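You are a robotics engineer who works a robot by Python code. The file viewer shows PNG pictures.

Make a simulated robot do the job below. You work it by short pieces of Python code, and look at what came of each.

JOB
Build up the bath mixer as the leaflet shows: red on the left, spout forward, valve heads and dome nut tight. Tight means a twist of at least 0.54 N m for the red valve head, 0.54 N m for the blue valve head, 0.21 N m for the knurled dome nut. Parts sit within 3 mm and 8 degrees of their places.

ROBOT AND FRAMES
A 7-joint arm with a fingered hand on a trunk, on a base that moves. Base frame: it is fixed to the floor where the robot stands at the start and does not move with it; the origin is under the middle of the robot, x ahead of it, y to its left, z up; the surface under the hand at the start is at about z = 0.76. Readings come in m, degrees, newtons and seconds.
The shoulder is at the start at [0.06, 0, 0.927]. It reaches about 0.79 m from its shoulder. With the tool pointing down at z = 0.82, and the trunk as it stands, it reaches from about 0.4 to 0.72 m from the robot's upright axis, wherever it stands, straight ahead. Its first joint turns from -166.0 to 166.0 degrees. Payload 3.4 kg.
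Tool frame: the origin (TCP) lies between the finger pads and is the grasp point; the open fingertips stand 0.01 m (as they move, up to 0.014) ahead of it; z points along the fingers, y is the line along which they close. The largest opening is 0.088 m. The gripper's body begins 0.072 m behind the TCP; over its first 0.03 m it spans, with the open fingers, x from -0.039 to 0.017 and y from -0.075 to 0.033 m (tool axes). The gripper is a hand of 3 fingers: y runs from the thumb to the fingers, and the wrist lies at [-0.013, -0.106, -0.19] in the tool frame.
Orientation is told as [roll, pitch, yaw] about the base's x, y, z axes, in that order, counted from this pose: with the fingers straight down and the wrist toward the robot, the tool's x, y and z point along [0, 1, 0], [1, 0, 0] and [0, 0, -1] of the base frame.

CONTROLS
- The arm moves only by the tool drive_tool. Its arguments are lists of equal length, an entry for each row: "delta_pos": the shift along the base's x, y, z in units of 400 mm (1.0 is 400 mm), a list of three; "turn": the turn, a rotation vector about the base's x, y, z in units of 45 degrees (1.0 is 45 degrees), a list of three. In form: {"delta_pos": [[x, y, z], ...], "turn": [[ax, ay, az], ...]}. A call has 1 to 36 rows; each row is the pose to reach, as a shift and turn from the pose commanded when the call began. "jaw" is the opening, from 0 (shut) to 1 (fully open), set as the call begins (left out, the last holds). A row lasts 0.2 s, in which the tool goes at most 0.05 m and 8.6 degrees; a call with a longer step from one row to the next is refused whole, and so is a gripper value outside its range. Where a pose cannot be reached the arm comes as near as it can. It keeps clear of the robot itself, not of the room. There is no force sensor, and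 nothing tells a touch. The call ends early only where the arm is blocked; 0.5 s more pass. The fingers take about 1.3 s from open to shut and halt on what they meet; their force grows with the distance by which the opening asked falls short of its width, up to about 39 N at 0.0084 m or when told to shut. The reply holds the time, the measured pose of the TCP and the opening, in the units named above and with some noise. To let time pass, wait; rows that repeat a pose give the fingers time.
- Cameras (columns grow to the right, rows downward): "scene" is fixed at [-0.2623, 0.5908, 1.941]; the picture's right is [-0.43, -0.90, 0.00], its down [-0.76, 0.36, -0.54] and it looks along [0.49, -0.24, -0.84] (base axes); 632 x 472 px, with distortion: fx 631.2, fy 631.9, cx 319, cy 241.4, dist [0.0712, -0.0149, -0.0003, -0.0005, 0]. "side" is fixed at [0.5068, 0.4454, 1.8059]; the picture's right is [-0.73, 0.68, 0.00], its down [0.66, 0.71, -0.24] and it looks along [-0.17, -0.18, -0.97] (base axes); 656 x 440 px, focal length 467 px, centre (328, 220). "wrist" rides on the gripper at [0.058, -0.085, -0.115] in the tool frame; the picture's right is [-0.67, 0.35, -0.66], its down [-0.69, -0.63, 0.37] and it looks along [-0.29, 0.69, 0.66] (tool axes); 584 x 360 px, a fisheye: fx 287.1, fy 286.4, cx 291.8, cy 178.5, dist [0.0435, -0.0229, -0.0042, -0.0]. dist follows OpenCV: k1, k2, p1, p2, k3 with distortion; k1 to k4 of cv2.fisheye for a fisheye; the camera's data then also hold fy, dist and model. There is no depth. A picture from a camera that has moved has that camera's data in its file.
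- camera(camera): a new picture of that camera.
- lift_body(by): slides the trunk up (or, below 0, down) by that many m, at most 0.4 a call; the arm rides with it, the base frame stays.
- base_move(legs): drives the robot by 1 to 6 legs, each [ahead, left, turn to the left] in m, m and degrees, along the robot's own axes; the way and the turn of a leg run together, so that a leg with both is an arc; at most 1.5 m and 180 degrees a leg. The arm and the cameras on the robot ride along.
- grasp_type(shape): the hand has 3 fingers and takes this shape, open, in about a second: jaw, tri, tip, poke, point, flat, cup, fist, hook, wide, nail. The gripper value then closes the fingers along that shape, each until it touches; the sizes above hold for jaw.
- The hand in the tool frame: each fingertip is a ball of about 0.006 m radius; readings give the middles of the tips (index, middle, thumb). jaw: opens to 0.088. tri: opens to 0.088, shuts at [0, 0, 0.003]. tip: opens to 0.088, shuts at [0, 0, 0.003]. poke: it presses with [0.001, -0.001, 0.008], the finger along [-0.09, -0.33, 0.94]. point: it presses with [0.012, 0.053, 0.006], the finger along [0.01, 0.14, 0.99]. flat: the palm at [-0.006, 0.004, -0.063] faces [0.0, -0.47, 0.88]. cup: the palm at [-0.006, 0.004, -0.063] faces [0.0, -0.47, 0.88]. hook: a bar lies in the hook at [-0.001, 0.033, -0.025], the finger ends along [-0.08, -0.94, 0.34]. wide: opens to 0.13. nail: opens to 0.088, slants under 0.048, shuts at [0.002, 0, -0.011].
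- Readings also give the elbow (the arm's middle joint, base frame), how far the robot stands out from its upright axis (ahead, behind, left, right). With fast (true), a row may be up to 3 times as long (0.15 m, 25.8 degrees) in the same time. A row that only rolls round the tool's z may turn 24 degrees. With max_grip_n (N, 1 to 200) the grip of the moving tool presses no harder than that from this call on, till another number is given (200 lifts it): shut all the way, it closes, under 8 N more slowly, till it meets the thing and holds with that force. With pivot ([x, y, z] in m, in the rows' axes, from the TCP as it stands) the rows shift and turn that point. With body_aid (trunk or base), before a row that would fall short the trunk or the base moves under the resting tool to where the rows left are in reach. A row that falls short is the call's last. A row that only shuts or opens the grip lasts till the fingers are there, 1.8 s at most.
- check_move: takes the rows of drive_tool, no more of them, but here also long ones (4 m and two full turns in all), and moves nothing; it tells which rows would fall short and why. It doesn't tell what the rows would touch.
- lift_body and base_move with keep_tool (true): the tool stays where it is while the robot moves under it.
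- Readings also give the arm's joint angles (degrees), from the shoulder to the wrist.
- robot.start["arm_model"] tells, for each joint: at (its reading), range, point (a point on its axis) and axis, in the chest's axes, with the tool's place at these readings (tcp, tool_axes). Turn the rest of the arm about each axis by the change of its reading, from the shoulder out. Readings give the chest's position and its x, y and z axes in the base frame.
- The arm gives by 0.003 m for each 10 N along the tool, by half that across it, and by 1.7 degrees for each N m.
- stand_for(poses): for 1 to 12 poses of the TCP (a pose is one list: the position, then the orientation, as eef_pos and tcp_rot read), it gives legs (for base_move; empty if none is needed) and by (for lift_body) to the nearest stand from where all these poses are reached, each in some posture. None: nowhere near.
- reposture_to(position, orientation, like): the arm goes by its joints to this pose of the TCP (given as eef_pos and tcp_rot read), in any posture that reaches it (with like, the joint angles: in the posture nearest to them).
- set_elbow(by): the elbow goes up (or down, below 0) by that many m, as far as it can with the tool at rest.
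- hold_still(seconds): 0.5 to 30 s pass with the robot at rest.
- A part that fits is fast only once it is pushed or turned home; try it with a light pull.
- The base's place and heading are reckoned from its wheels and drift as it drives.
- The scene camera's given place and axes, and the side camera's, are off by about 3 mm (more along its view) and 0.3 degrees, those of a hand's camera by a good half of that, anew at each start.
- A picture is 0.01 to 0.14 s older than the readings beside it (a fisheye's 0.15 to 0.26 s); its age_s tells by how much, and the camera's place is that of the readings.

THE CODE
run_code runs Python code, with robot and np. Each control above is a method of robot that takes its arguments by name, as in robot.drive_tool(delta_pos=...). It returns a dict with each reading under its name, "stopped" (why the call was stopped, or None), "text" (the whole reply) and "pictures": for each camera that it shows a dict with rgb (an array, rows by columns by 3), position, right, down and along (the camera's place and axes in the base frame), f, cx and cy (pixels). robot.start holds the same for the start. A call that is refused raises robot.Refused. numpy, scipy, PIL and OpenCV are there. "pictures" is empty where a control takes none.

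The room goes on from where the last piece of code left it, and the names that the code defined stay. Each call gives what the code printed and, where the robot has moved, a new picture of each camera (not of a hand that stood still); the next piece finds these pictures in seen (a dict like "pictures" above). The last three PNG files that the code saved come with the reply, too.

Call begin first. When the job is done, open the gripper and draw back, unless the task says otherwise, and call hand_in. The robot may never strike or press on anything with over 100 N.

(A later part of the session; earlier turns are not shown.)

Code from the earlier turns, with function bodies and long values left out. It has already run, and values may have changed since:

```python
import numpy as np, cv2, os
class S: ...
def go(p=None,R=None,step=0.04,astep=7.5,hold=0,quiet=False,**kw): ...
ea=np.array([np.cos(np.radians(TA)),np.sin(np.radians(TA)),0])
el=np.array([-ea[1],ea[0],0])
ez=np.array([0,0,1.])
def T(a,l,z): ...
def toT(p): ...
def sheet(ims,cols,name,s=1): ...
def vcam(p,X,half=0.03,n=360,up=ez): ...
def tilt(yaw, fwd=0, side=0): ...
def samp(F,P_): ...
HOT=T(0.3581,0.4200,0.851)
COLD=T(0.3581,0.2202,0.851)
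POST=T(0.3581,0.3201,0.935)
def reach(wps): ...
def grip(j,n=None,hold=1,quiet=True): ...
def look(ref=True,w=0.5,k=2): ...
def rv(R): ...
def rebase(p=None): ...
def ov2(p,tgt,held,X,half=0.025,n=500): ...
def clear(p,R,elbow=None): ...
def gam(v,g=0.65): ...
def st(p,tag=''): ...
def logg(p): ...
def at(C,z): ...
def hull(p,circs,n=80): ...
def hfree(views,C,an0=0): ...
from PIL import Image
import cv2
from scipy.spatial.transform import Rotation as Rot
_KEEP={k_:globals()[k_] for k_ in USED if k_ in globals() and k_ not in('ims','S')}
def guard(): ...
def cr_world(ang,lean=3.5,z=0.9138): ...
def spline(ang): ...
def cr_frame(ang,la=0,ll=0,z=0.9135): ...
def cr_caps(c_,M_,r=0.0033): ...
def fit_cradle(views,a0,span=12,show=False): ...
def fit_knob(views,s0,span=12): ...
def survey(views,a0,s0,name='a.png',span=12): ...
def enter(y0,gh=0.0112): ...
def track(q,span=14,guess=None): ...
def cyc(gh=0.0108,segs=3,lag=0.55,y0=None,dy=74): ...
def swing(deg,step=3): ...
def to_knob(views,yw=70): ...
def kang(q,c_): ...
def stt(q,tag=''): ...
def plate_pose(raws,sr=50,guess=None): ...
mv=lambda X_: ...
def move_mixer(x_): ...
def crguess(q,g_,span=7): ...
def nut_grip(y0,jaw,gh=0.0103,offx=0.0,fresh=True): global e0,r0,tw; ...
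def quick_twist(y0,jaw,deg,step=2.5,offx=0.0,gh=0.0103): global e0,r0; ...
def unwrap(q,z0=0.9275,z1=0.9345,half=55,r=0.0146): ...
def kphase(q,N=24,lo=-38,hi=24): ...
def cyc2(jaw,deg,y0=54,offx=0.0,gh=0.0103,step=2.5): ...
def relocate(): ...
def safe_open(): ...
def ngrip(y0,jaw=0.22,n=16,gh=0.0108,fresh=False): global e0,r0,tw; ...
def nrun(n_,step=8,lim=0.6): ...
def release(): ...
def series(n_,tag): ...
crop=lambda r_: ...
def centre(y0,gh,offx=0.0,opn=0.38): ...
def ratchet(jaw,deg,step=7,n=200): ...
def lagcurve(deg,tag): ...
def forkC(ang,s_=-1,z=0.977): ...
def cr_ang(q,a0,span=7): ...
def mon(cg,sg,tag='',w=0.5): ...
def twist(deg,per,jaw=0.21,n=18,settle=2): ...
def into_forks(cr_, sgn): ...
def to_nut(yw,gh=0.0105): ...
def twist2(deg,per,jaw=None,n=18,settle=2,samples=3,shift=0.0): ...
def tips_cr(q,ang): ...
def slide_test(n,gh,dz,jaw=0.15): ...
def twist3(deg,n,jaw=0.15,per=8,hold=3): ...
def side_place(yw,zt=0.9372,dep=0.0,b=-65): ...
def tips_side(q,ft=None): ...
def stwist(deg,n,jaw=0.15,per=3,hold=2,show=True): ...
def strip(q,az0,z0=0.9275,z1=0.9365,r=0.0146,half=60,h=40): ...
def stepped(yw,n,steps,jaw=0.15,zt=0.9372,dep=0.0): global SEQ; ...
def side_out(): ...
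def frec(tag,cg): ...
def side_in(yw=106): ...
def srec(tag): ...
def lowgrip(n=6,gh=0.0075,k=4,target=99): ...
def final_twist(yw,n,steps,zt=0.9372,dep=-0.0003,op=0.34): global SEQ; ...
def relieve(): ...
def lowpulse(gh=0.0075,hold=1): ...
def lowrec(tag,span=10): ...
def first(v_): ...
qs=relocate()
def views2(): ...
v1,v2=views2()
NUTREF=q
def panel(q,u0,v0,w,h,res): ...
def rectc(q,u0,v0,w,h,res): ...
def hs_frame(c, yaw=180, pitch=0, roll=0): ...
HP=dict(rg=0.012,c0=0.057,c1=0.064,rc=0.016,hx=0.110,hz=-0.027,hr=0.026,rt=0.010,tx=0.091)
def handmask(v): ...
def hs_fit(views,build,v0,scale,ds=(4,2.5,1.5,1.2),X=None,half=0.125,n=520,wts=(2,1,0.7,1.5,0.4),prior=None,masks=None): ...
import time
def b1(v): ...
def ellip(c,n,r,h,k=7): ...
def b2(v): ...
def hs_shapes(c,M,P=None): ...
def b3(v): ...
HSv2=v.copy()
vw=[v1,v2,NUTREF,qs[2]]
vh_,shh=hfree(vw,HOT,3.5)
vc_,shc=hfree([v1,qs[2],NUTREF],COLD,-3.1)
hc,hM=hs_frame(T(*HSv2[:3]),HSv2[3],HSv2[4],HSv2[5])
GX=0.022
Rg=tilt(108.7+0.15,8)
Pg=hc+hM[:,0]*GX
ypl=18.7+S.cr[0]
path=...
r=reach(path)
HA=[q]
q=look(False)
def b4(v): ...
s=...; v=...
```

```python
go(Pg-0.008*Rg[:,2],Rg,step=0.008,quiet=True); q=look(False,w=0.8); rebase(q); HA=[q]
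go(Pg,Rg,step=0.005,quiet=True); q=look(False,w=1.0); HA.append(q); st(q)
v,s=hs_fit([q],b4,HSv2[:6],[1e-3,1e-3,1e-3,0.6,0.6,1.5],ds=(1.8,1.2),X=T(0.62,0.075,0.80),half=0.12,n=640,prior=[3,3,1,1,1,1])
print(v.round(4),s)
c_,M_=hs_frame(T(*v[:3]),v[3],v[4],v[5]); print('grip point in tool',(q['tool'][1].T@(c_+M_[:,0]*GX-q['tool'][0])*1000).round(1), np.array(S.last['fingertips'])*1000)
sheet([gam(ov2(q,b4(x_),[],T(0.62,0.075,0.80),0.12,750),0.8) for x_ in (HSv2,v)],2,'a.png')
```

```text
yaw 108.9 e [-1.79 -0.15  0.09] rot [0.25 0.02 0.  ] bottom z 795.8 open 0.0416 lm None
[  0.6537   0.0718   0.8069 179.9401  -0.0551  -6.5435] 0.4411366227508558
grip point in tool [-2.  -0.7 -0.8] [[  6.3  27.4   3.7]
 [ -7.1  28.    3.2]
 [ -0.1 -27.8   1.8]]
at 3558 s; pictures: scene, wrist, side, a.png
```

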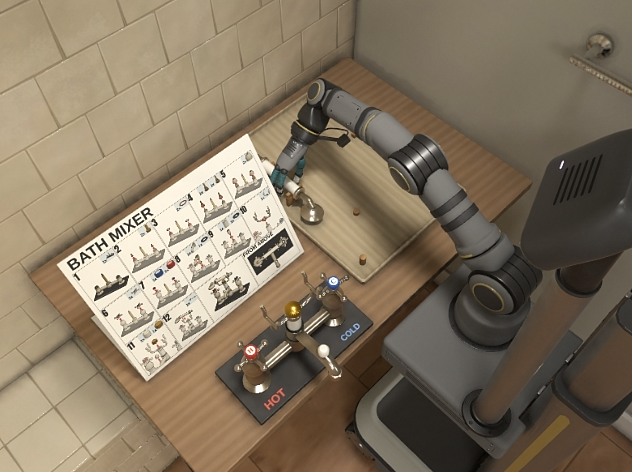

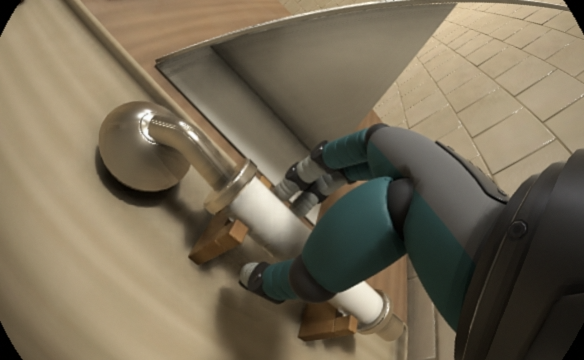

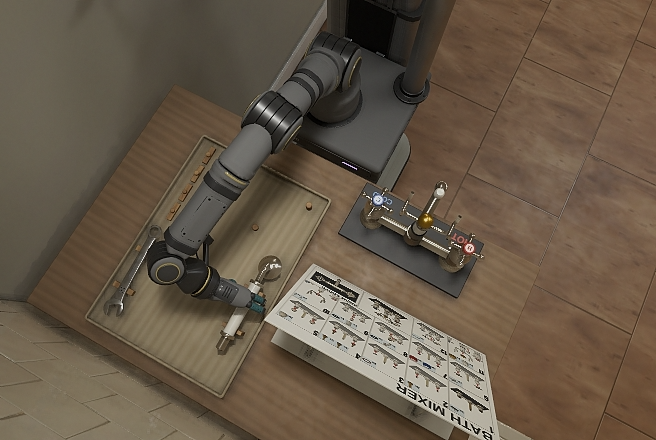

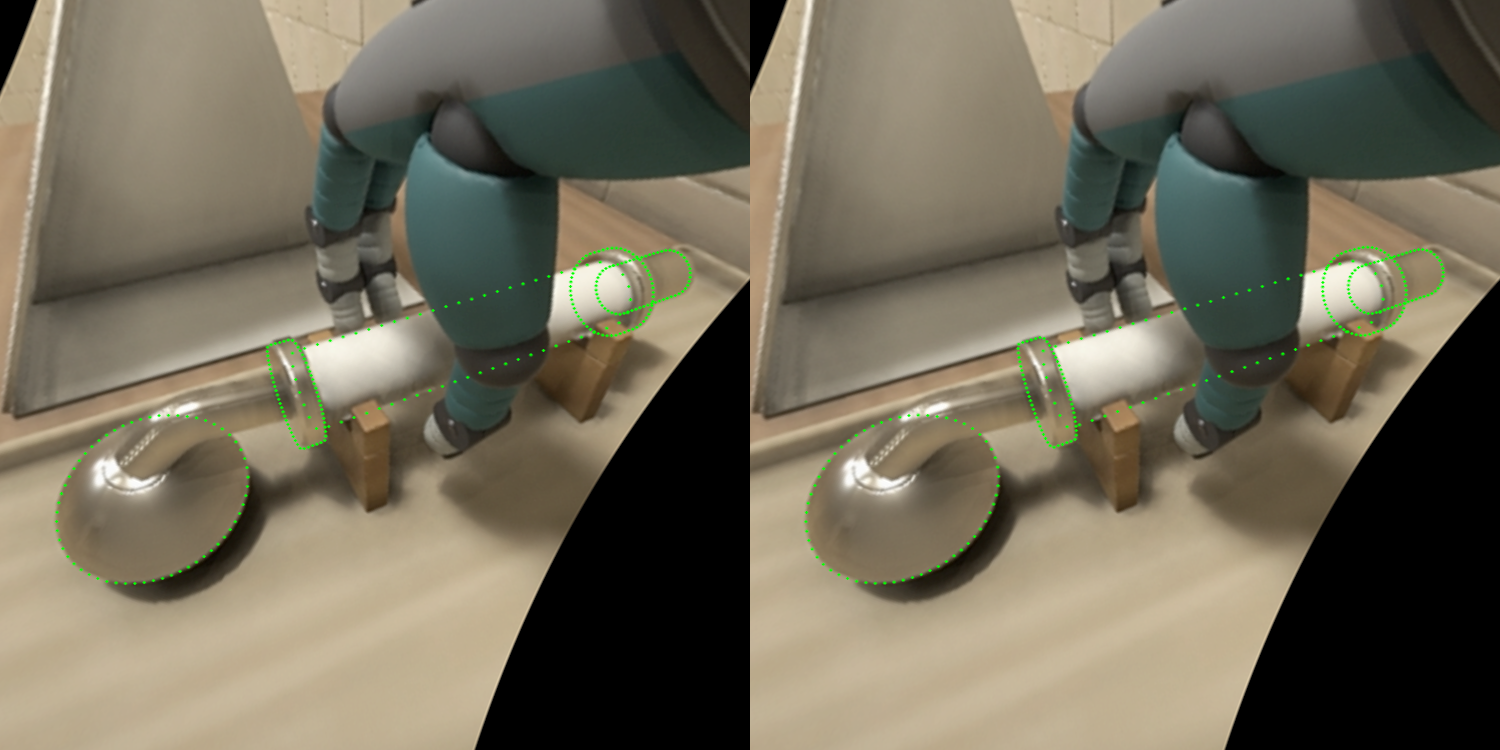

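```python
def hs_in(q,cM,pri=(3,2,2,3,3,3),ds=(2.2,1.4),show=False):
    # cM: handset centre and axes in the tool frame; returns the refit
    tp,tR=q['tool']; c0_,M0_=cM
    def pose(v): return c0_+v[:3], Rot.from_rotvec(np.radians(v[3:6])).as_matrix()@M0_
    def bb(v):
        c_,M_=pose(v); piv=c0_+M0_[:,0]*0.024; c_=piv+v[:3]-M_[:,0]*0.024
        return hs_shapes(tp+tR@c_,tR@M_)
    X_=tp+tR@np.array([0.012,0,0.004])
    v,s=hs_fit([q],bb,np.zeros(6),[1e-3,1e-3,1e-3,1.5,0.6,0.6],ds=ds,X=X_,half=0.12,n=640,prior=list(pri))
    _,M_=pose(v); c_=c0_+M0_[:,0]*0.024+v[:3]-M_[:,0]*0.024
    g_=c_+M_[:,0]*0.024; Mr=M_@np.diag([1,-1,-1.])
    print('  grip pt in tool',(g_*1000).round(1),'rot (roll,pitch,yaw)',rv(Mr).round(1),'s %.2f'%s,'open %.1f'%(S.last['opening']*1000))
    return (c_,M_),bb(v),X_
cM=(q['tool'][1].T@(c_-q['tool'][0]),q['tool'][1].T@M_)
grip(0.18,n=18,hold=4); q=look(False); st(q); cM,sh,X_=hs_in(q,cM); ims=[gam(ov2(q,sh,[],X_,0.12,700),0.8)]; print(np.array(S.last['fingertips'])*1000)
go(S.p+0.005*ez,S.R,step=0.0025,quiet=True); q=look(False,w=0.8); st(q); cM,sh,X_=hs_in(q,cM); ims.append(gam(ov2(q,sh,[],X_,0.12,700),0.8)); print(np.array(S.last['fingertips'])*1000)
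sheet(ims,2,'a.png')
```

```text
yaw 108.9 e [-0.94  0.93  0.15] rot [0.33 0.02 0.13] bottom z 795.8 open 0.0183 lm None
  grip pt in tool [-0.3  0.5 -1.6] rot (roll,pitch,yaw) [ 9.1 -2.   0.4] s 0.44 open 18.3
[[  6.7  14.1   2.8]
 [ -7.7  14.    2.6]
 [  0.6 -14.8   1.7]]
 yaw 108.9 e [-1.91 -0.46 -0.77] rot [ 0.36 -0.03 -0.  ] bottom z 799.9 open 0.0183 lm None
  grip pt in tool [-0.4  0.4 -1.5] rot (roll,pitch,yaw) [ 7.7 -2.2  0.2] s 0.46 open 18.3
[[  6.7  14.1   2.8]
 [ -7.7  14.    2.6]
 [  0.6 -14.8   1.7]]
at 3563 s; pictures: scene, wrist, side, a.png
```

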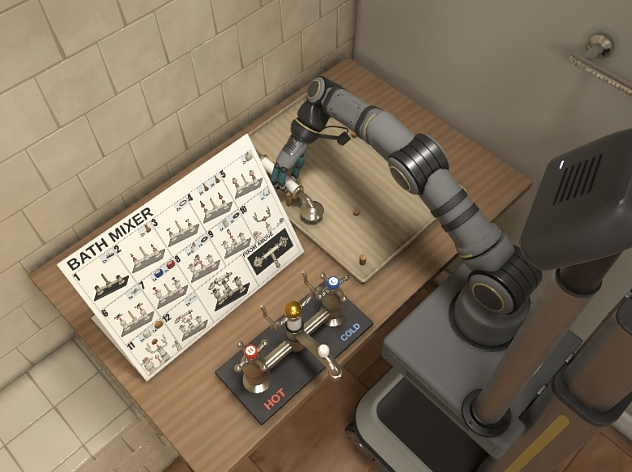

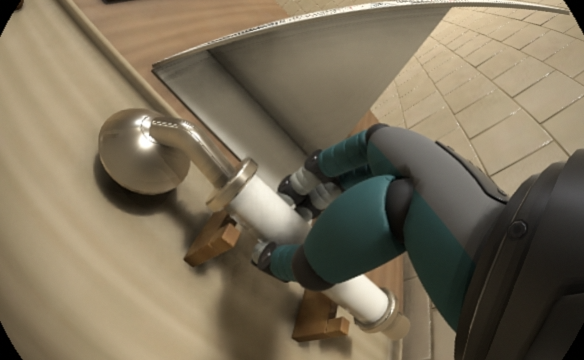

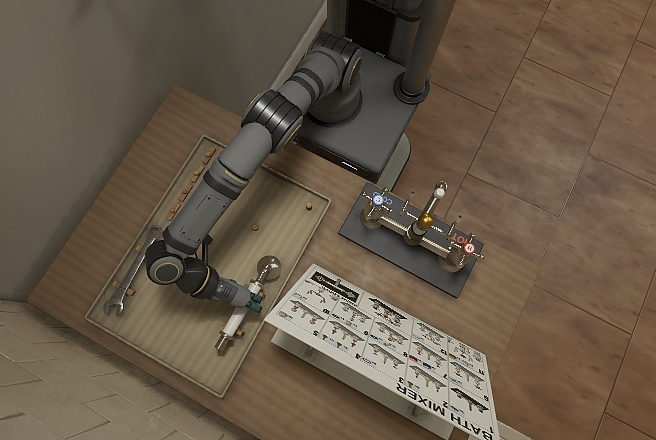

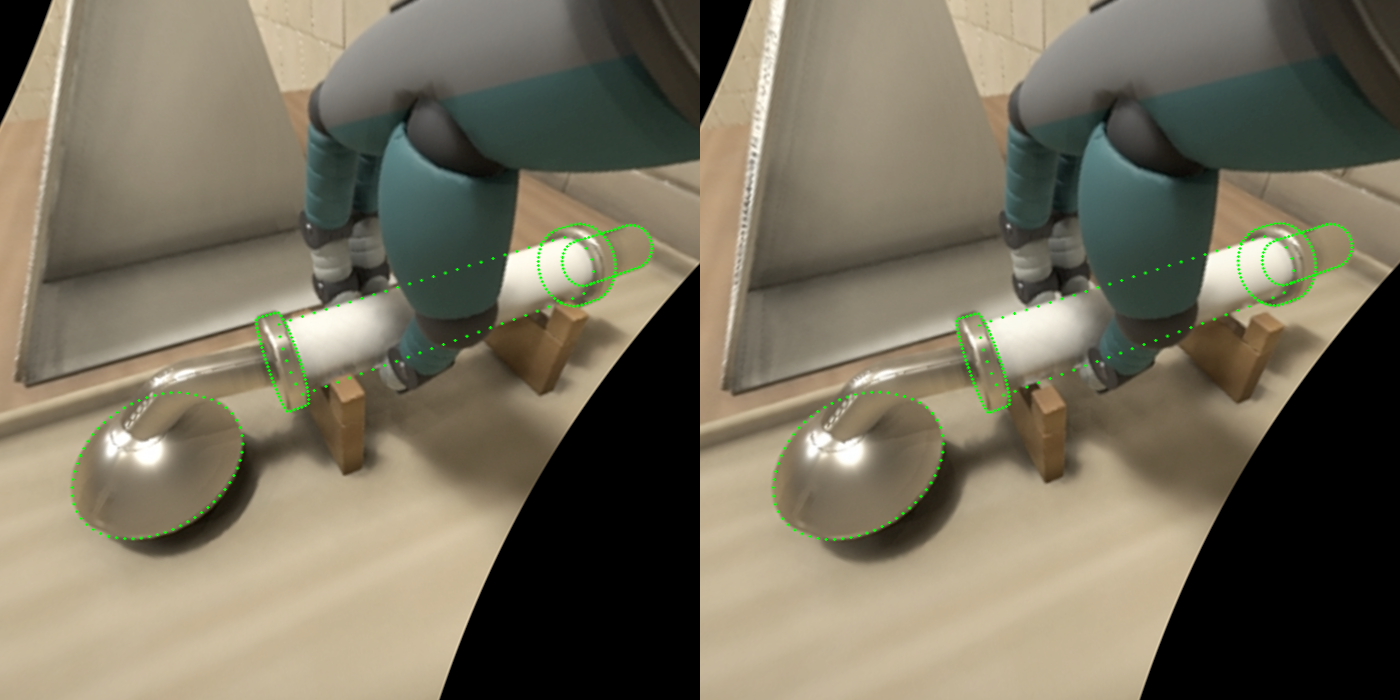

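```python
q1=q
for k in range(2):
    q=look(False,w=4); st(q); cM,sh,X_=hs_in(q,cM,ds=(1.4,)); print(np.array(S.last['fingertips'])*1000)
a_=vcam(q1,q1['tool'][0],0.045,600)['rgb']; b_=vcam(q,q['tool'][0],0.045,600)['rgb']
sheet([gam(dict(rgb=a_),0.7),gam(dict(rgb=b_),0.7)],2,'a.png')
d_=np.abs(q['rgb'].astype(float)-q1['rgb'].astype(float)).mean(-1); Image.fromarray(np.clip(d_*6,0,255).astype(np.uint8)).resize((1168,720)).save('b.png')
```

```text
yaw 108.9 e [-1.91 -0.46 -0.77] rot [ 0.36 -0.03 -0.  ] bottom z 799.9 open 0.0184 lm None
  grip pt in tool [-0.   0.5 -1.4] rot (roll,pitch,yaw) [ 7.6 -2.9  0.7] s 0.45 open 18.4
[[  6.7  14.1   2.8]
 [ -7.3  14.1   2.6]
 [  0.6 -14.8   1.7]]
 yaw 108.9 e [-1.91 -0.46 -0.77] rot [ 0.36 -0.03  0.  ] bottom z 799.9 open 0.0171 lm None
  grip pt in tool [-0.1  0.5 -0.9] rot (roll,pitch,yaw) [ 9.6 -4.3 -1.2] s 0.45 open 17.1
[[  7.   13.8   3.8]
 [ -7.   14.1   4.5]
 [  0.6 -14.8   1.7]]
at 3571 s; pictures: scene, wrist, side, a.png, b.png
```

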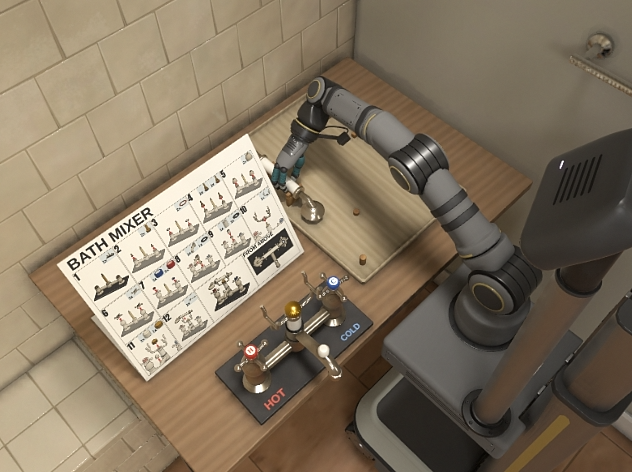

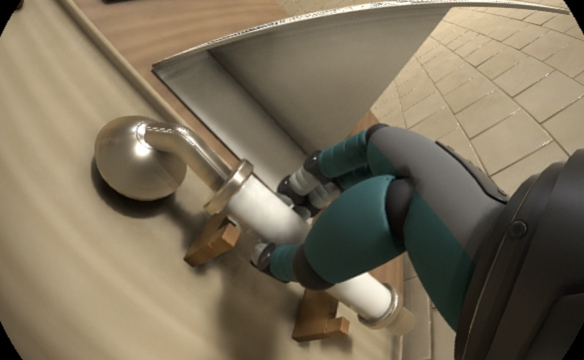

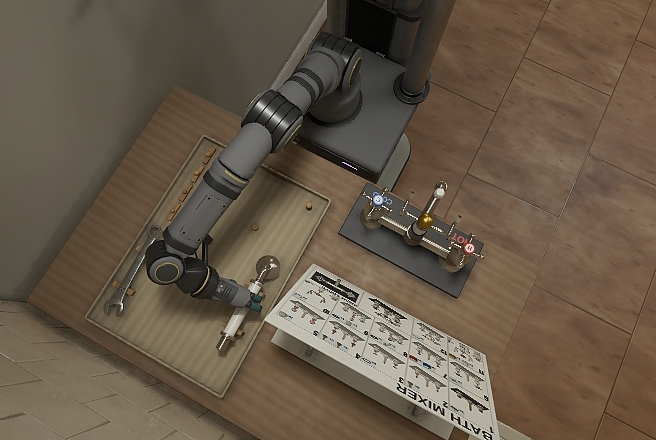

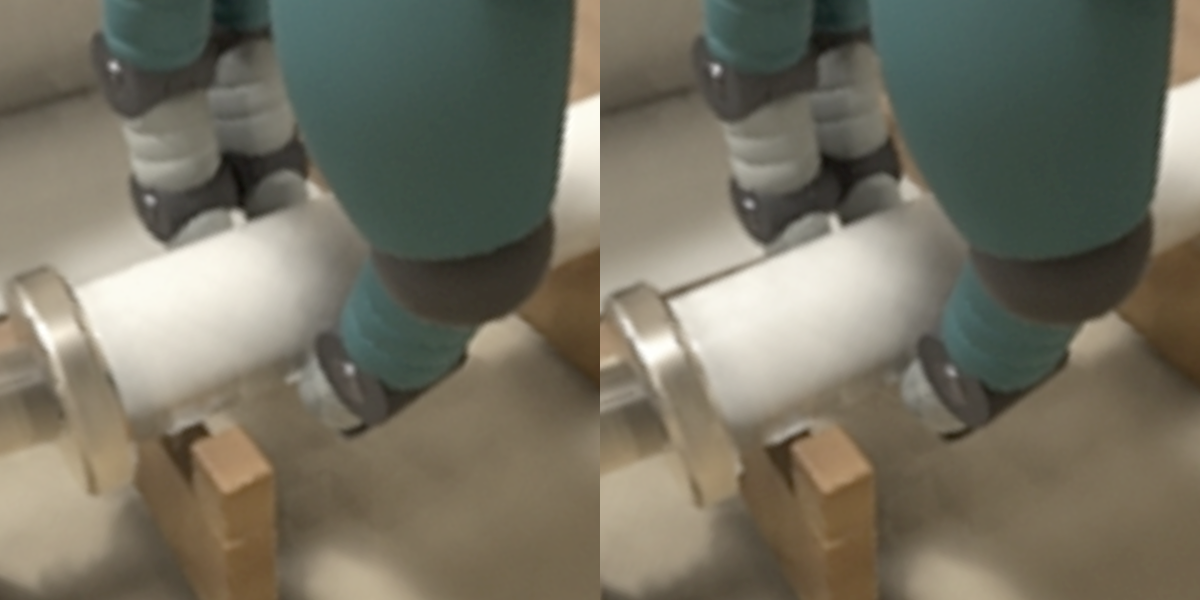

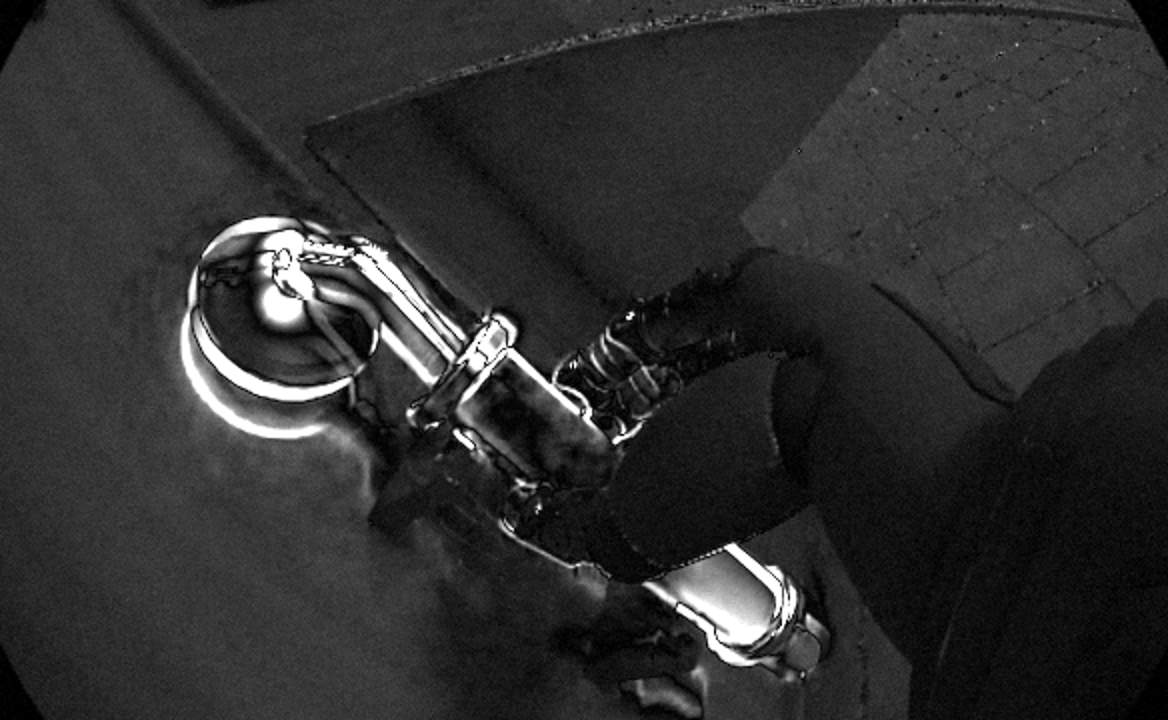

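```python
for k in range(3):
    q=look(False,w=2.5); cM,sh,X_=hs_in(q,cM,ds=(1.8,1.3)); print((np.array(S.last['fingertips'])*1000).round(1).tolist())
sheet([gam(ov2(q,sh,[],X_,0.12,800),0.8)],1,'a.png')
```

```text
grip pt in tool [-0.1  2.  -0.3] rot (roll,pitch,yaw) [ 9.6 -5.5 -2.2] s 0.41 open 17.4
[[8.4, 13.7, 2.9], [-8.4, 12.6, 3.3], [0.6, -14.8, 1.7]]
  grip pt in tool [0.2 4.9 2.7] rot (roll,pitch,yaw) [ 8.8 -9.6 -3.3] s 0.37 open 17.2
[[6.4, 14.3, 3.2], [-7.0, 13.1, 3.1], [0.3, -13.5, 1.7]]
  grip pt in tool [0.3 4.8 3.4] rot (roll,pitch,yaw) [ 8.4 -9.7 -3.5] s 0.39 open 16.8
[[6.4, 14.3, 3.2], [-8.2, 12.7, 3.1], [-0.1, -15.0, 2.5]]
at 3579 s; pictures: scene, wrist, side, a.png
```

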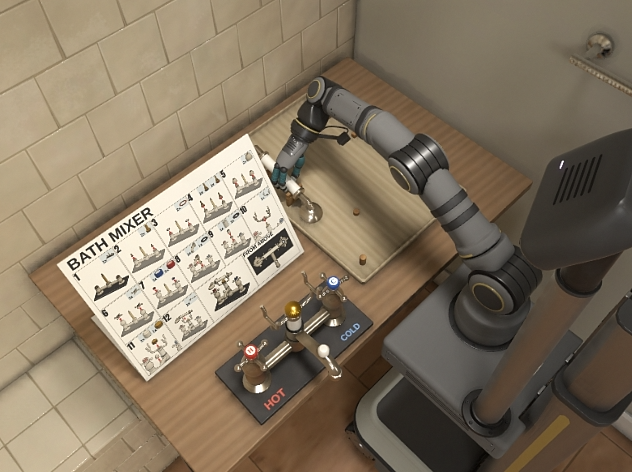

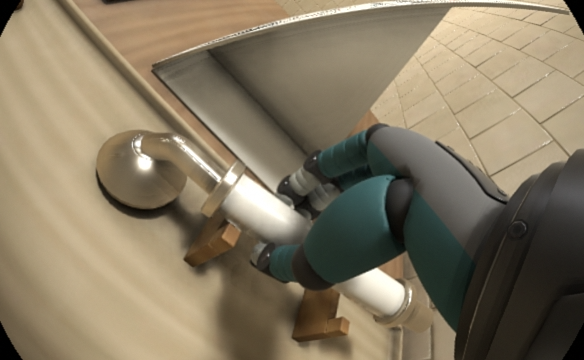

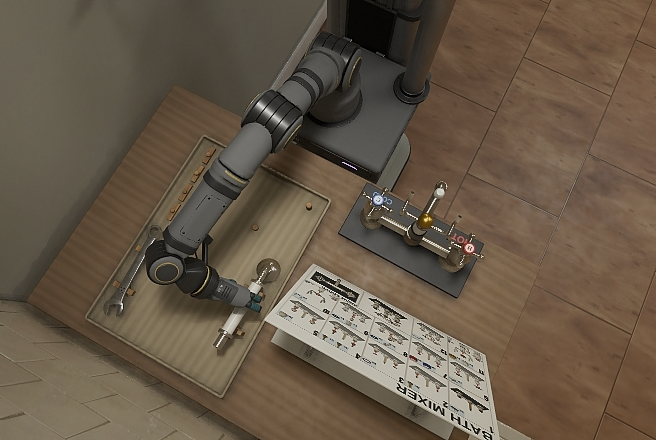

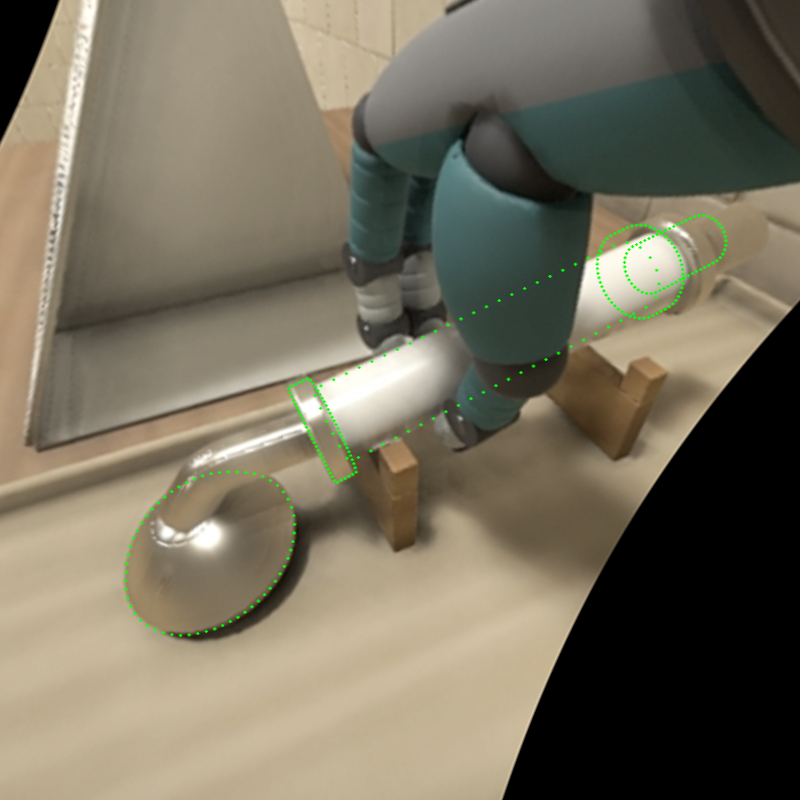

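```python
cM_keep=cM
best=None
for dx,dz_,py,yw in [(0,0,0,0),(-3,-4,-1,0),(-5,-5,-2,2),(-3,-4,-3,-3)]:
    M0_=Rot.from_rotvec(np.radians([0,py,yw])).as_matrix()@cM_keep[1]; g_=cM_keep[0]+cM_keep[1][:,0]*0.024+np.array([dx,dz_*0.9,dz_])*1e-3
    r_=hs_in(q,(g_-M0_[:,0]*0.024,M0_),pri=(6,3,3,6,6,6),ds=(3.5,2.2,1.4))
    best=(best or [])+[r_]
sheet([gam(ov2(q,r_[1],[],r_[2],0.125,700),0.8) for r_ in best],2,'a.png')
```

```text
grip pt in tool [0.3 4.9 3.6] rot (roll,pitch,yaw) [ 7.9 -9.7 -3.5] s 0.41 open 16.8
  grip pt in tool [ 0.8  1.8 -0.3] rot (roll,pitch,yaw) [  9.2 -11.1  -1.4] s 0.44 open 16.8
  grip pt in tool [-6.3  1.1 -2.9] rot (roll,pitch,yaw) [  6.2 -10.3  -1.3] s 0.33 open 16.8
  grip pt in tool [ 1.7  2.5 -1.3] rot (roll,pitch,yaw) [  1.8 -12.   -5. ] s 0.36 open 16.8
at 3579 s; pictures: a.png
```

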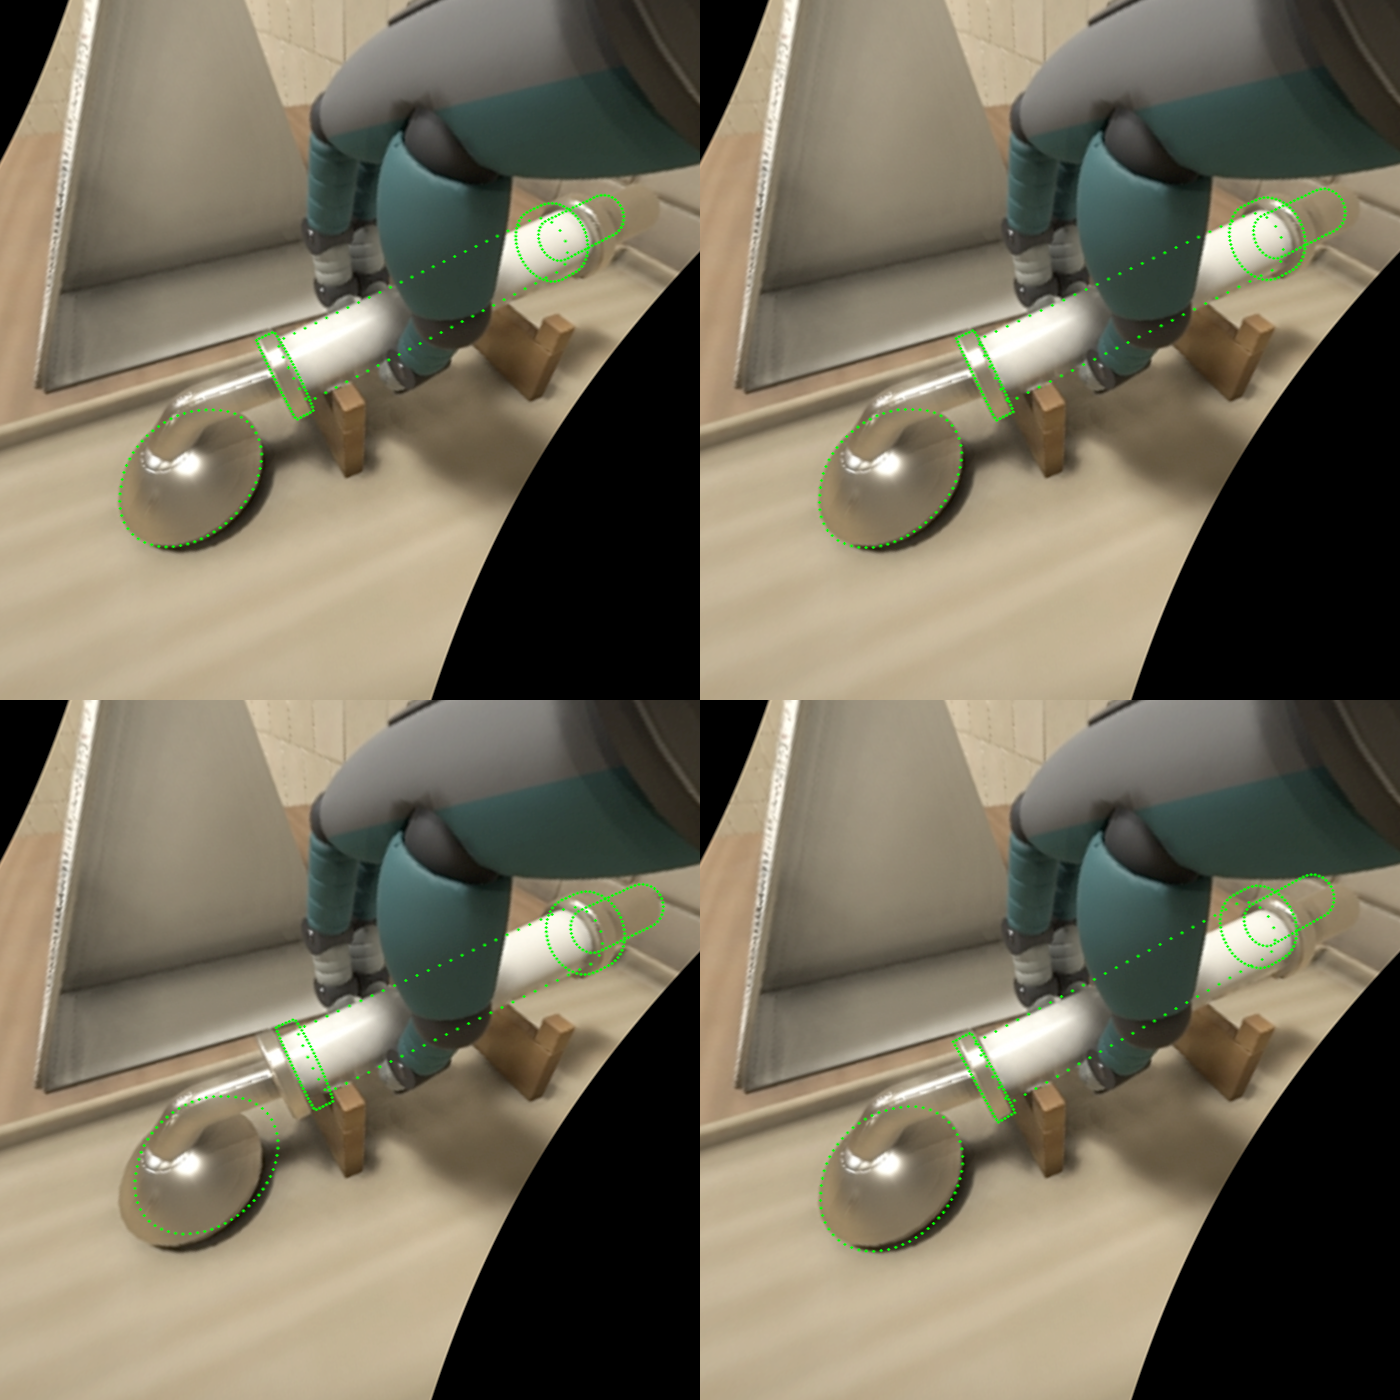

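```python
def hs_pts(v,c,M):
    # outline points and normals of each part, with those hidden by other parts or the part ends dropped
    sh=hs_shapes(c,M); out=[hull(v,cs,n_) for cs,n_ in zip(sh,(120,50,50,70,30))]
    keep=[]
    for k,(P_,N) in enumerate(out):
        ok=np.ones(len(P_),bool)
        for j,(Q_,_) in enumerate(out):
            if j==k: continue
            if k==3 and j!=1: continue
            poly=Q_.astype(np.float32).reshape(-1,1,2)
            ok&=np.array([cv2.pointPolygonTest(poly,(float(x),float(y)),True)<-2.5 for x,y in P_])
        keep.append(ok)
    return out,keep
def hs_gn(views,posef,n_par,scale,prior,X,half=0.125,n=680,srs=(10,7,4,3,3),verbose=False):
    vs=[vcam(q,X(q) if callable(X) else X,half,n) for q in views]; Fs=[logg(v) for v in vs]
    Ms=[cv2.erode((handmask(v)*(v['rgb'].sum(-1)>6)).astype(np.float32),np.ones((7,7),np.uint8)) for v in vs]
    u=np.zeros(n_par); scale=np.array(scale,float); prior=np.array(prior,float)
    for sr in srs:
        A=[];b=[];W=[]
        for q,v,F,m in zip(views,vs,Fs,Ms):
            out,keep=hs_pts(v,*posef(u*scale,q)); P_=np.vstack([o[0] for o in out]); N=np.vstack([o[1] for o in out]); ok=np.concatenate(keep)&(samp(m,P_)>0.5)
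            ts=np.arange(-sr,sr+0.01,0.5)
            G=np.array([np.sqrt(sum((samp(F[...,c],P_+N*(t-1.2))-samp(F[...,c],P_+N*(t+1.2)))**2 for c in range(3))) for t in ts]).T
            Gw=G*np.exp(-0.5*(ts/(sr*0.9))**2); i=Gw.argmax(1); g=G[np.arange(len(i)),i]; ok&=(i>0)&(i<len(ts)-1)&(g>0.08)
            ii=np.clip(i,1,len(ts)-2); r=np.arange(len(i)); den=G[r,ii-1]-2*G[r,ii]+G[r,ii+1]; t=ts[ii]+np.clip(0.25*(G[r,ii-1]-G[r,ii+1])/np.where(den<0,den,-1e9),-0.5,0.5)
            J=[]
            for k in range(n_par):
                du=u.copy(); du[k]+=0.3; sh=hs_shapes(*posef(du*scale,q)); col=[]
                for cs,(P0,N0) in zip(sh,out):
                    P1,_=hull(v,cs,200); col.append(((P1@N0.T).max(0)-(hull(v,hs_shapes(*posef(u*scale,q))[len(col)],200)[0]@N0.T).max(0))/0.3 if False else None)
                J.append(sh)
            sh0=hs_shapes(*posef(u*scale,q)); H0=[hull(v,cs,400)[0] for cs in sh0]; Jm=[]
            for sh in J:
                col=[]
                for cs,h0,(P0,N0) in zip(sh,H0,out):
                    h1=hull(v,cs,400)[0]; from scipy.spatial import cKDTree
                    j1=cKDTree(h1).query(P0)[1]; j0=cKDTree(h0).query(P0)[1]; col.append((((h1[j1]-h0[j0])*N0).sum(1))/0.3)
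                Jm.append(np.concatenate(col))
            A.append(np.array(Jm).T[ok]); b.append(t[ok]); W.append(np.tanh(g[ok]/0.4))
        A=np.vstack(A); b=np.concatenate(b); W=np.concatenate(W); du=np.zeros(n_par)
        for _ in range(8):
            r=b-A@du; w=W/(1+(r/max(0.7,sr*0.25))**2)
            du=np.linalg.solve((A*w[:,None]).T@A/4+np.diag(1/prior**2),(A*w[:,None]).T@b/4-u/prior**2)
        u=u+du
        if verbose: print(sr,u.round(2),np.median(np.abs(b-A@du)).round(2),len(b))
    return u*scale,np.median(np.abs(b-A@du)),len(b)
def hs_in2(q,cM,pri=(5,2.5,3,6,10,8),srs=(10,7,4,3),verbose=False):
    c0_,M0_=cM; piv=c0_+M0_[:,0]*S.gx
    def rel(v):
        M_=Rot.from_rotvec(np.radians(v[3:6])).as_matrix()@M0_; return piv+v[:3]-M_[:,0]*S.gx,M_
    def posef(v,q_):
        c_,M_=rel(v); tp,tR=q_['tool']; return tp+tR@c_,tR@M_
    X_=q['tool'][0]+q['tool'][1]@np.array([0.012-(S.gx-0.024)*0.7,0,0.004])
    v,res,n_=hs_gn([q],posef,6,[1e-3,1e-3,1e-3,1.5,0.6,0.6],pri,X_,srs=srs,verbose=verbose)
    c_,M_=rel(v); print('  grip pt in tool',((c_+M_[:,0]*S.gx)*1000).round(1),'rot',rv(M_@np.diag([1,-1,-1.])).round(1),'res %.2f n %d'%(res,n_),'open %.1f'%(S.last['opening']*1000),(np.array(S.last['fingertips'])*1000).round(1).tolist())
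    return (c_,M_),hs_shapes(*posef(v,q)),X_
S.gx=0.024
t0=time.time(); cM,sh,X_=hs_in2(q,best[1][0],srs=(14,10,7,4,3),verbose=True); print(time.time()-t0)
sheet([gam(ov2(q,sh,[],X_,0.125,900),0.8)],1,'a.png')
```

```text
14 [ 0.05 -1.43 -2.15 -0.27 -0.88  0.93] 1.85 189
10 [ 0.16 -1.97 -2.78 -0.28 -1.43  1.48] 1.28 186
7 [ 0.17 -1.97 -2.78 -0.21 -1.54  1.63] 1.02 181
4 [ 0.22 -1.83 -2.62  0.08 -1.67  1.98] 0.85 181
3 [ 0.29 -1.75 -2.52  0.23 -1.77  2.21] 0.68 180
  grip pt in tool [ 1.1  0.  -2.8] rot [  9.7 -12.   -0. ] res 0.68 n 180 open 16.8 [[6.4, 14.3, 3.2], [-8.2, 12.7, 3.1], [-0.1, -15.0, 2.5]]
0.6009457111358643
at 3579 s; pictures: a.png
```

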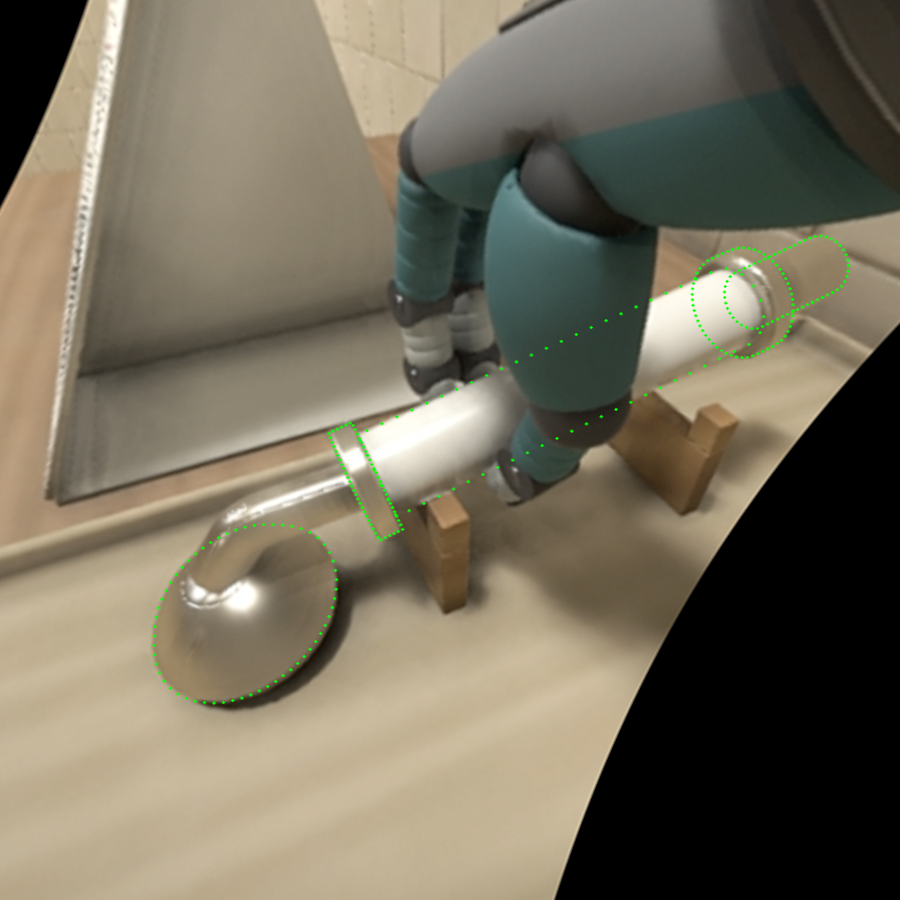

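```python
def hs_world(q,cM,pr=True):
    tp,tR=q['tool']; c_=tp+tR@cM[0]; M_=tR@cM[1]; X=M_[:,0]
    yaw=np.degrees(np.arctan2(X@el,X@ea)); pitch=np.degrees(np.arcsin(X[2])); roll=np.degrees(np.arctan2(M_[2,1],M_[2,2]))
    if pr: print('  world: centre',(toT(c_)*1000).round(1),'grip',(toT(c_+X*S.gx)*1000).round(1),'yaw %.1f pitch %.1f roll %.1f'%(yaw,pitch,roll))
    return c_,M_,(yaw,pitch,roll)
c_,M_,ypr=hs_world(q,cM)
R1=tilt(108.85,0); gt=hc+hM[:,0]*S.gx
print(reach([(S.p,R1)])[0])
def put_grip(q,cM,G,R_,**kw):
    # command so that the handset's grip point comes to G (true), allowing for the present landing error
    g_=cM[0]+cM[1][:,0]*S.gx; e_=q['tool'][0]-S.p
    go(G-R_@g_-e_*kw.pop('k',1.0),R_,quiet=True,**kw)
put_grip(q,cM,gt+0.003*ez,R1,astep=2.5,step=0.002)
q=look(False); st(q); cM,sh,X_=hs_in2(q,cM,srs=(16,12,7,4,3)); c_,M_,ypr=hs_world(q,cM)
sheet([gam(ov2(q,sh,[],X_,0.125,900),0.8)],1,'a.png')
```

```text
world: centre [651.8  71.7 818.2] grip [628.3  71.9 813.2] yaw 179.4 pitch -12.1 roll 1.3
True
Traceback (most recent call last):
  File "code422", line 12, in put_grip
    go(G-R_@g_-e_*kw.pop('k',1.0),R_,quiet=True,**kw)
    ~~^^^^^^^^^^^^^^^^^^^^^^^^^^^^^^^^^^^^^^^^^^^^^^^
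  File "code4", line 41, in go
    return run_rows(rows,quiet,**kw)
  File "code243", line 9, in run_rows
    guard(); return _rr(*a,**k)
    ~~~~~^^
  File "code243", line 6, in guard
    if bad: raise RuntimeError('overwritten: %s'%bad)
            ^^^^^^^^^^^^^^^^^^^^^^^^^^^^^^^^^^^^^^^^^
RuntimeError: overwritten: ['best']
at 3579 s; pictures: scene, wrist, side
```

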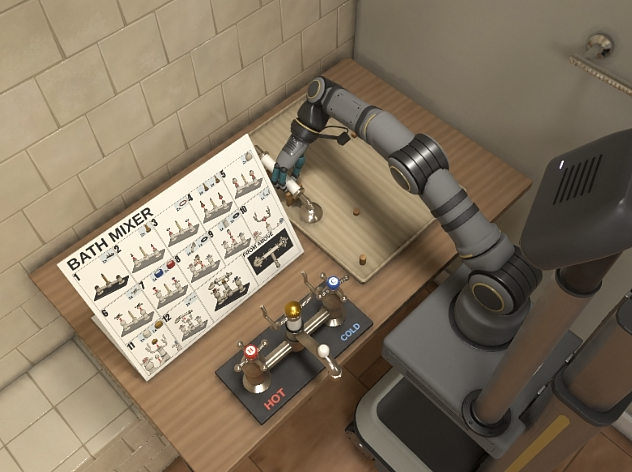

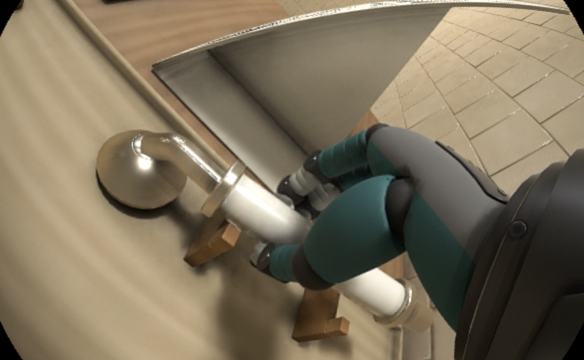

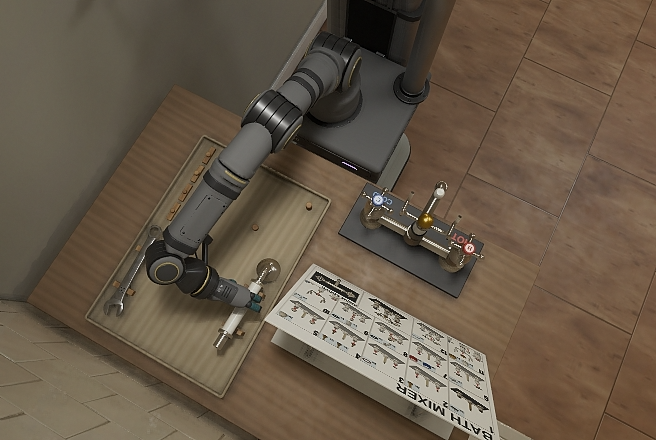

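```python
globals()['best']=_KEEP['best']; guard()
gt=hc+hM[:,0]*S.gx+0.004*ea
for dz_ in (0.0055,0.003,0.001):
    put_grip(q,cM,gt+dz_*ez,S.R,step=0.002,k=1.0)
    q=look(False); st(q)
    # predicted levelling
    cands_=[]
    for py in (0,3,6):
        M0_=Rot.from_rotvec(np.radians([0,py,0])).as_matrix()@cM[1]; g_=cM[0]+cM[1][:,0]*S.gx
        import io,contextlib
        f_=io.StringIO()
        with contextlib.redirect_stdout(f_): r_=hs_in2(q,(g_-M0_[:,0]*S.gx,M0_),srs=(12,8,5,3))
        cands_.append((float(f_.getvalue().split('res ')[1].split()[0]),f_.getvalue(),r_))
    cands_.sort(key=lambda x:x[0]); print(cands_[0][1],end=''); cM,sh,X_=cands_[0][2]; c_,M_,ypr=hs_world(q,cM)
sheet([gam(ov2(q,sh,[],X_,0.125,900),0.8)],1,'a.png')
```

```text
yaw 108.9 e [-0.71 -0.15  1.47] rot [0.32 0.19 0.07] bottom z 800.6 open 0.0161 lm None
  grip pt in tool [ 1.  -0.2 -2.2] rot [  8.7 -10.9  -0.9] res 0.54 n 181 open 16.1 [[7.7, 13.8, 2.8], [-6.9, 12.6, 2.6], [0.0, -15.6, 3.1]]
  world: centre [658.4  72.1 817.6] grip [634.8  71.9 813.1] yaw -179.6 pitch -10.9 roll 0.4
 yaw 108.9 e [-1.03  0.68 -1.66] rot [0.31 0.1  0.04] bottom z 793.4 open 0.0167 lm None
  grip pt in tool [-0.9 -0.2 -3.8] rot [ 9.2 -1.9 -2. ] res 0.86 n 164 open 16.7 [[6.1, 14.2, 3.0], [-7.6, 14.8, 3.7], [-0.7, -15.3, 3.0]]
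  world: centre [659.3  73.6 808.3] grip [635.3  72.7 807.5] yaw -177.9 pitch -2.0 roll 0.9
 yaw 108.9 e [-0.5   0.78 -1.21] rot [0.41 0.07 0.11] bottom z 793.4 open 0.0174 lm None
  grip pt in tool [-1.6 -0.1 -3.9] rot [ 9.2 -0.7 -2.2] res 0.73 n 165 open 17.4 [[6.1, 14.2, 3.0], [-7.3, 14.1, 3.3], [-0.7, -15.1, 2.5]]
  world: centre [658.6  73.2 808. ] grip [634.6  72.2 807.6] yaw -177.6 pitch -0.9 roll 0.8
at 3585 s; pictures: scene, wrist, side, a.png
```

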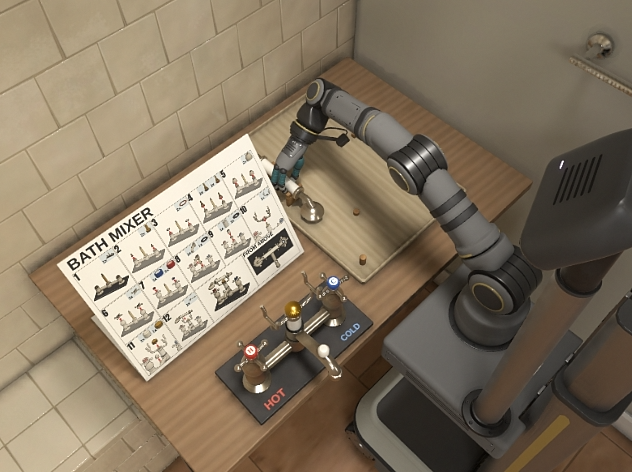

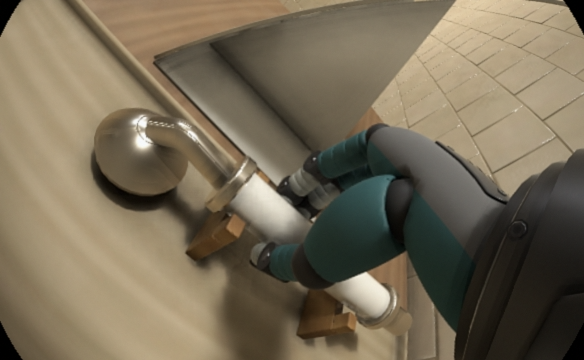

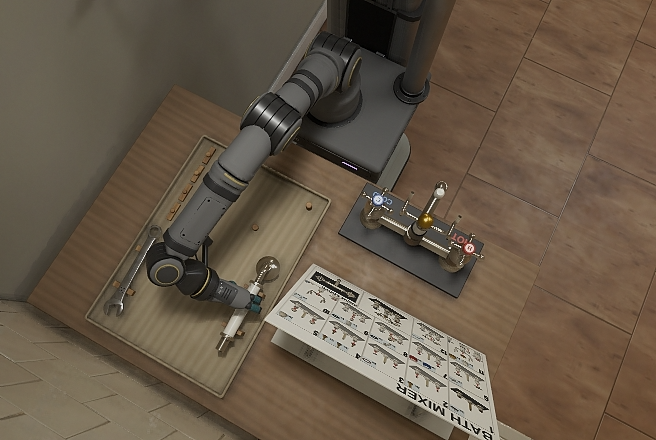

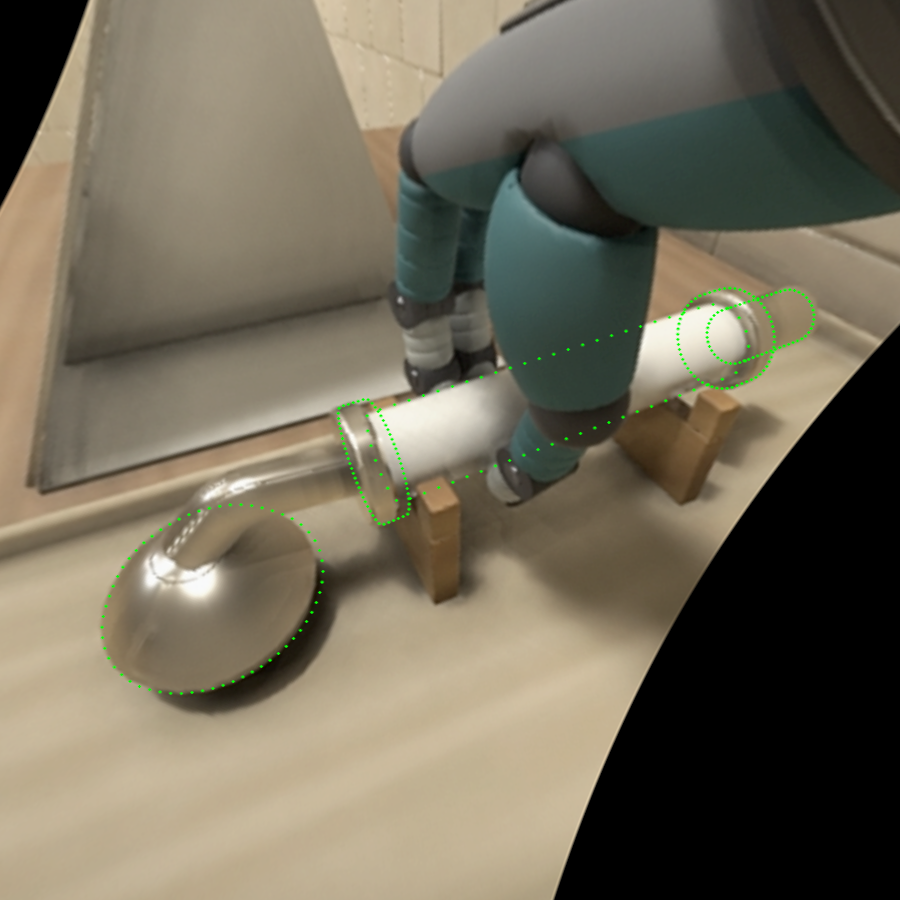

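```python
grip(0.45,hold=4); q=look(False,w=1.0); st(q); rebase(q)
def hs_fitw(views,v0,pri=(6,3,2,6,4,3),srs=(12,8,5,3),X=None,half=0.125):
    v0=np.array(v0,float)
    posef=lambda d,q_:hs_frame(T(*(v0+d)[:3]),*(v0+d)[3:6])
    c_,M_=posef(np.zeros(6),None); X=c_+M_[:,0]*0.03 if X is None else X
    d,res,n_=hs_gn(views,posef,6,[1e-3,1e-3,1e-3,0.6,0.6,1.5],[pri[0],pri[1],pri[2],pri[4],pri[5],pri[3]],X,half=half,srs=srs)
    v=v0+d; print('  handset',(v[:3]*1000).round(1),'yaw %.1f pitch %.1f roll %.1f res %.2f n %d'%(*v[3:6],res,n_)); return v,hs_shapes(*posef(d,None)),X
hv,sh,X_=hs_fitw([q],[0.658,0.0725,0.8062,180.5,0,0])
q2=look(False,w=2.0); hv,sh,X_=hs_fitw([q2],hv)
sheet([gam(ov2(q2,sh,[],X_,0.125,900),0.8)],1,'a.png')
```

```text
yaw 108.9 e [-0.57  1.29 -1.69] rot [0.41 0.06 0.11] bottom z 792.9 open 0.0373 lm None
  handset [657.5  72.9 806.5] yaw 181.7 pitch 0.2 roll -0.5 res 0.90 n 159
  handset [657.3  73.  806.3] yaw 181.7 pitch 0.1 roll -0.4 res 0.74 n 160
at 3590 s; pictures: scene, wrist, side, a.png
```

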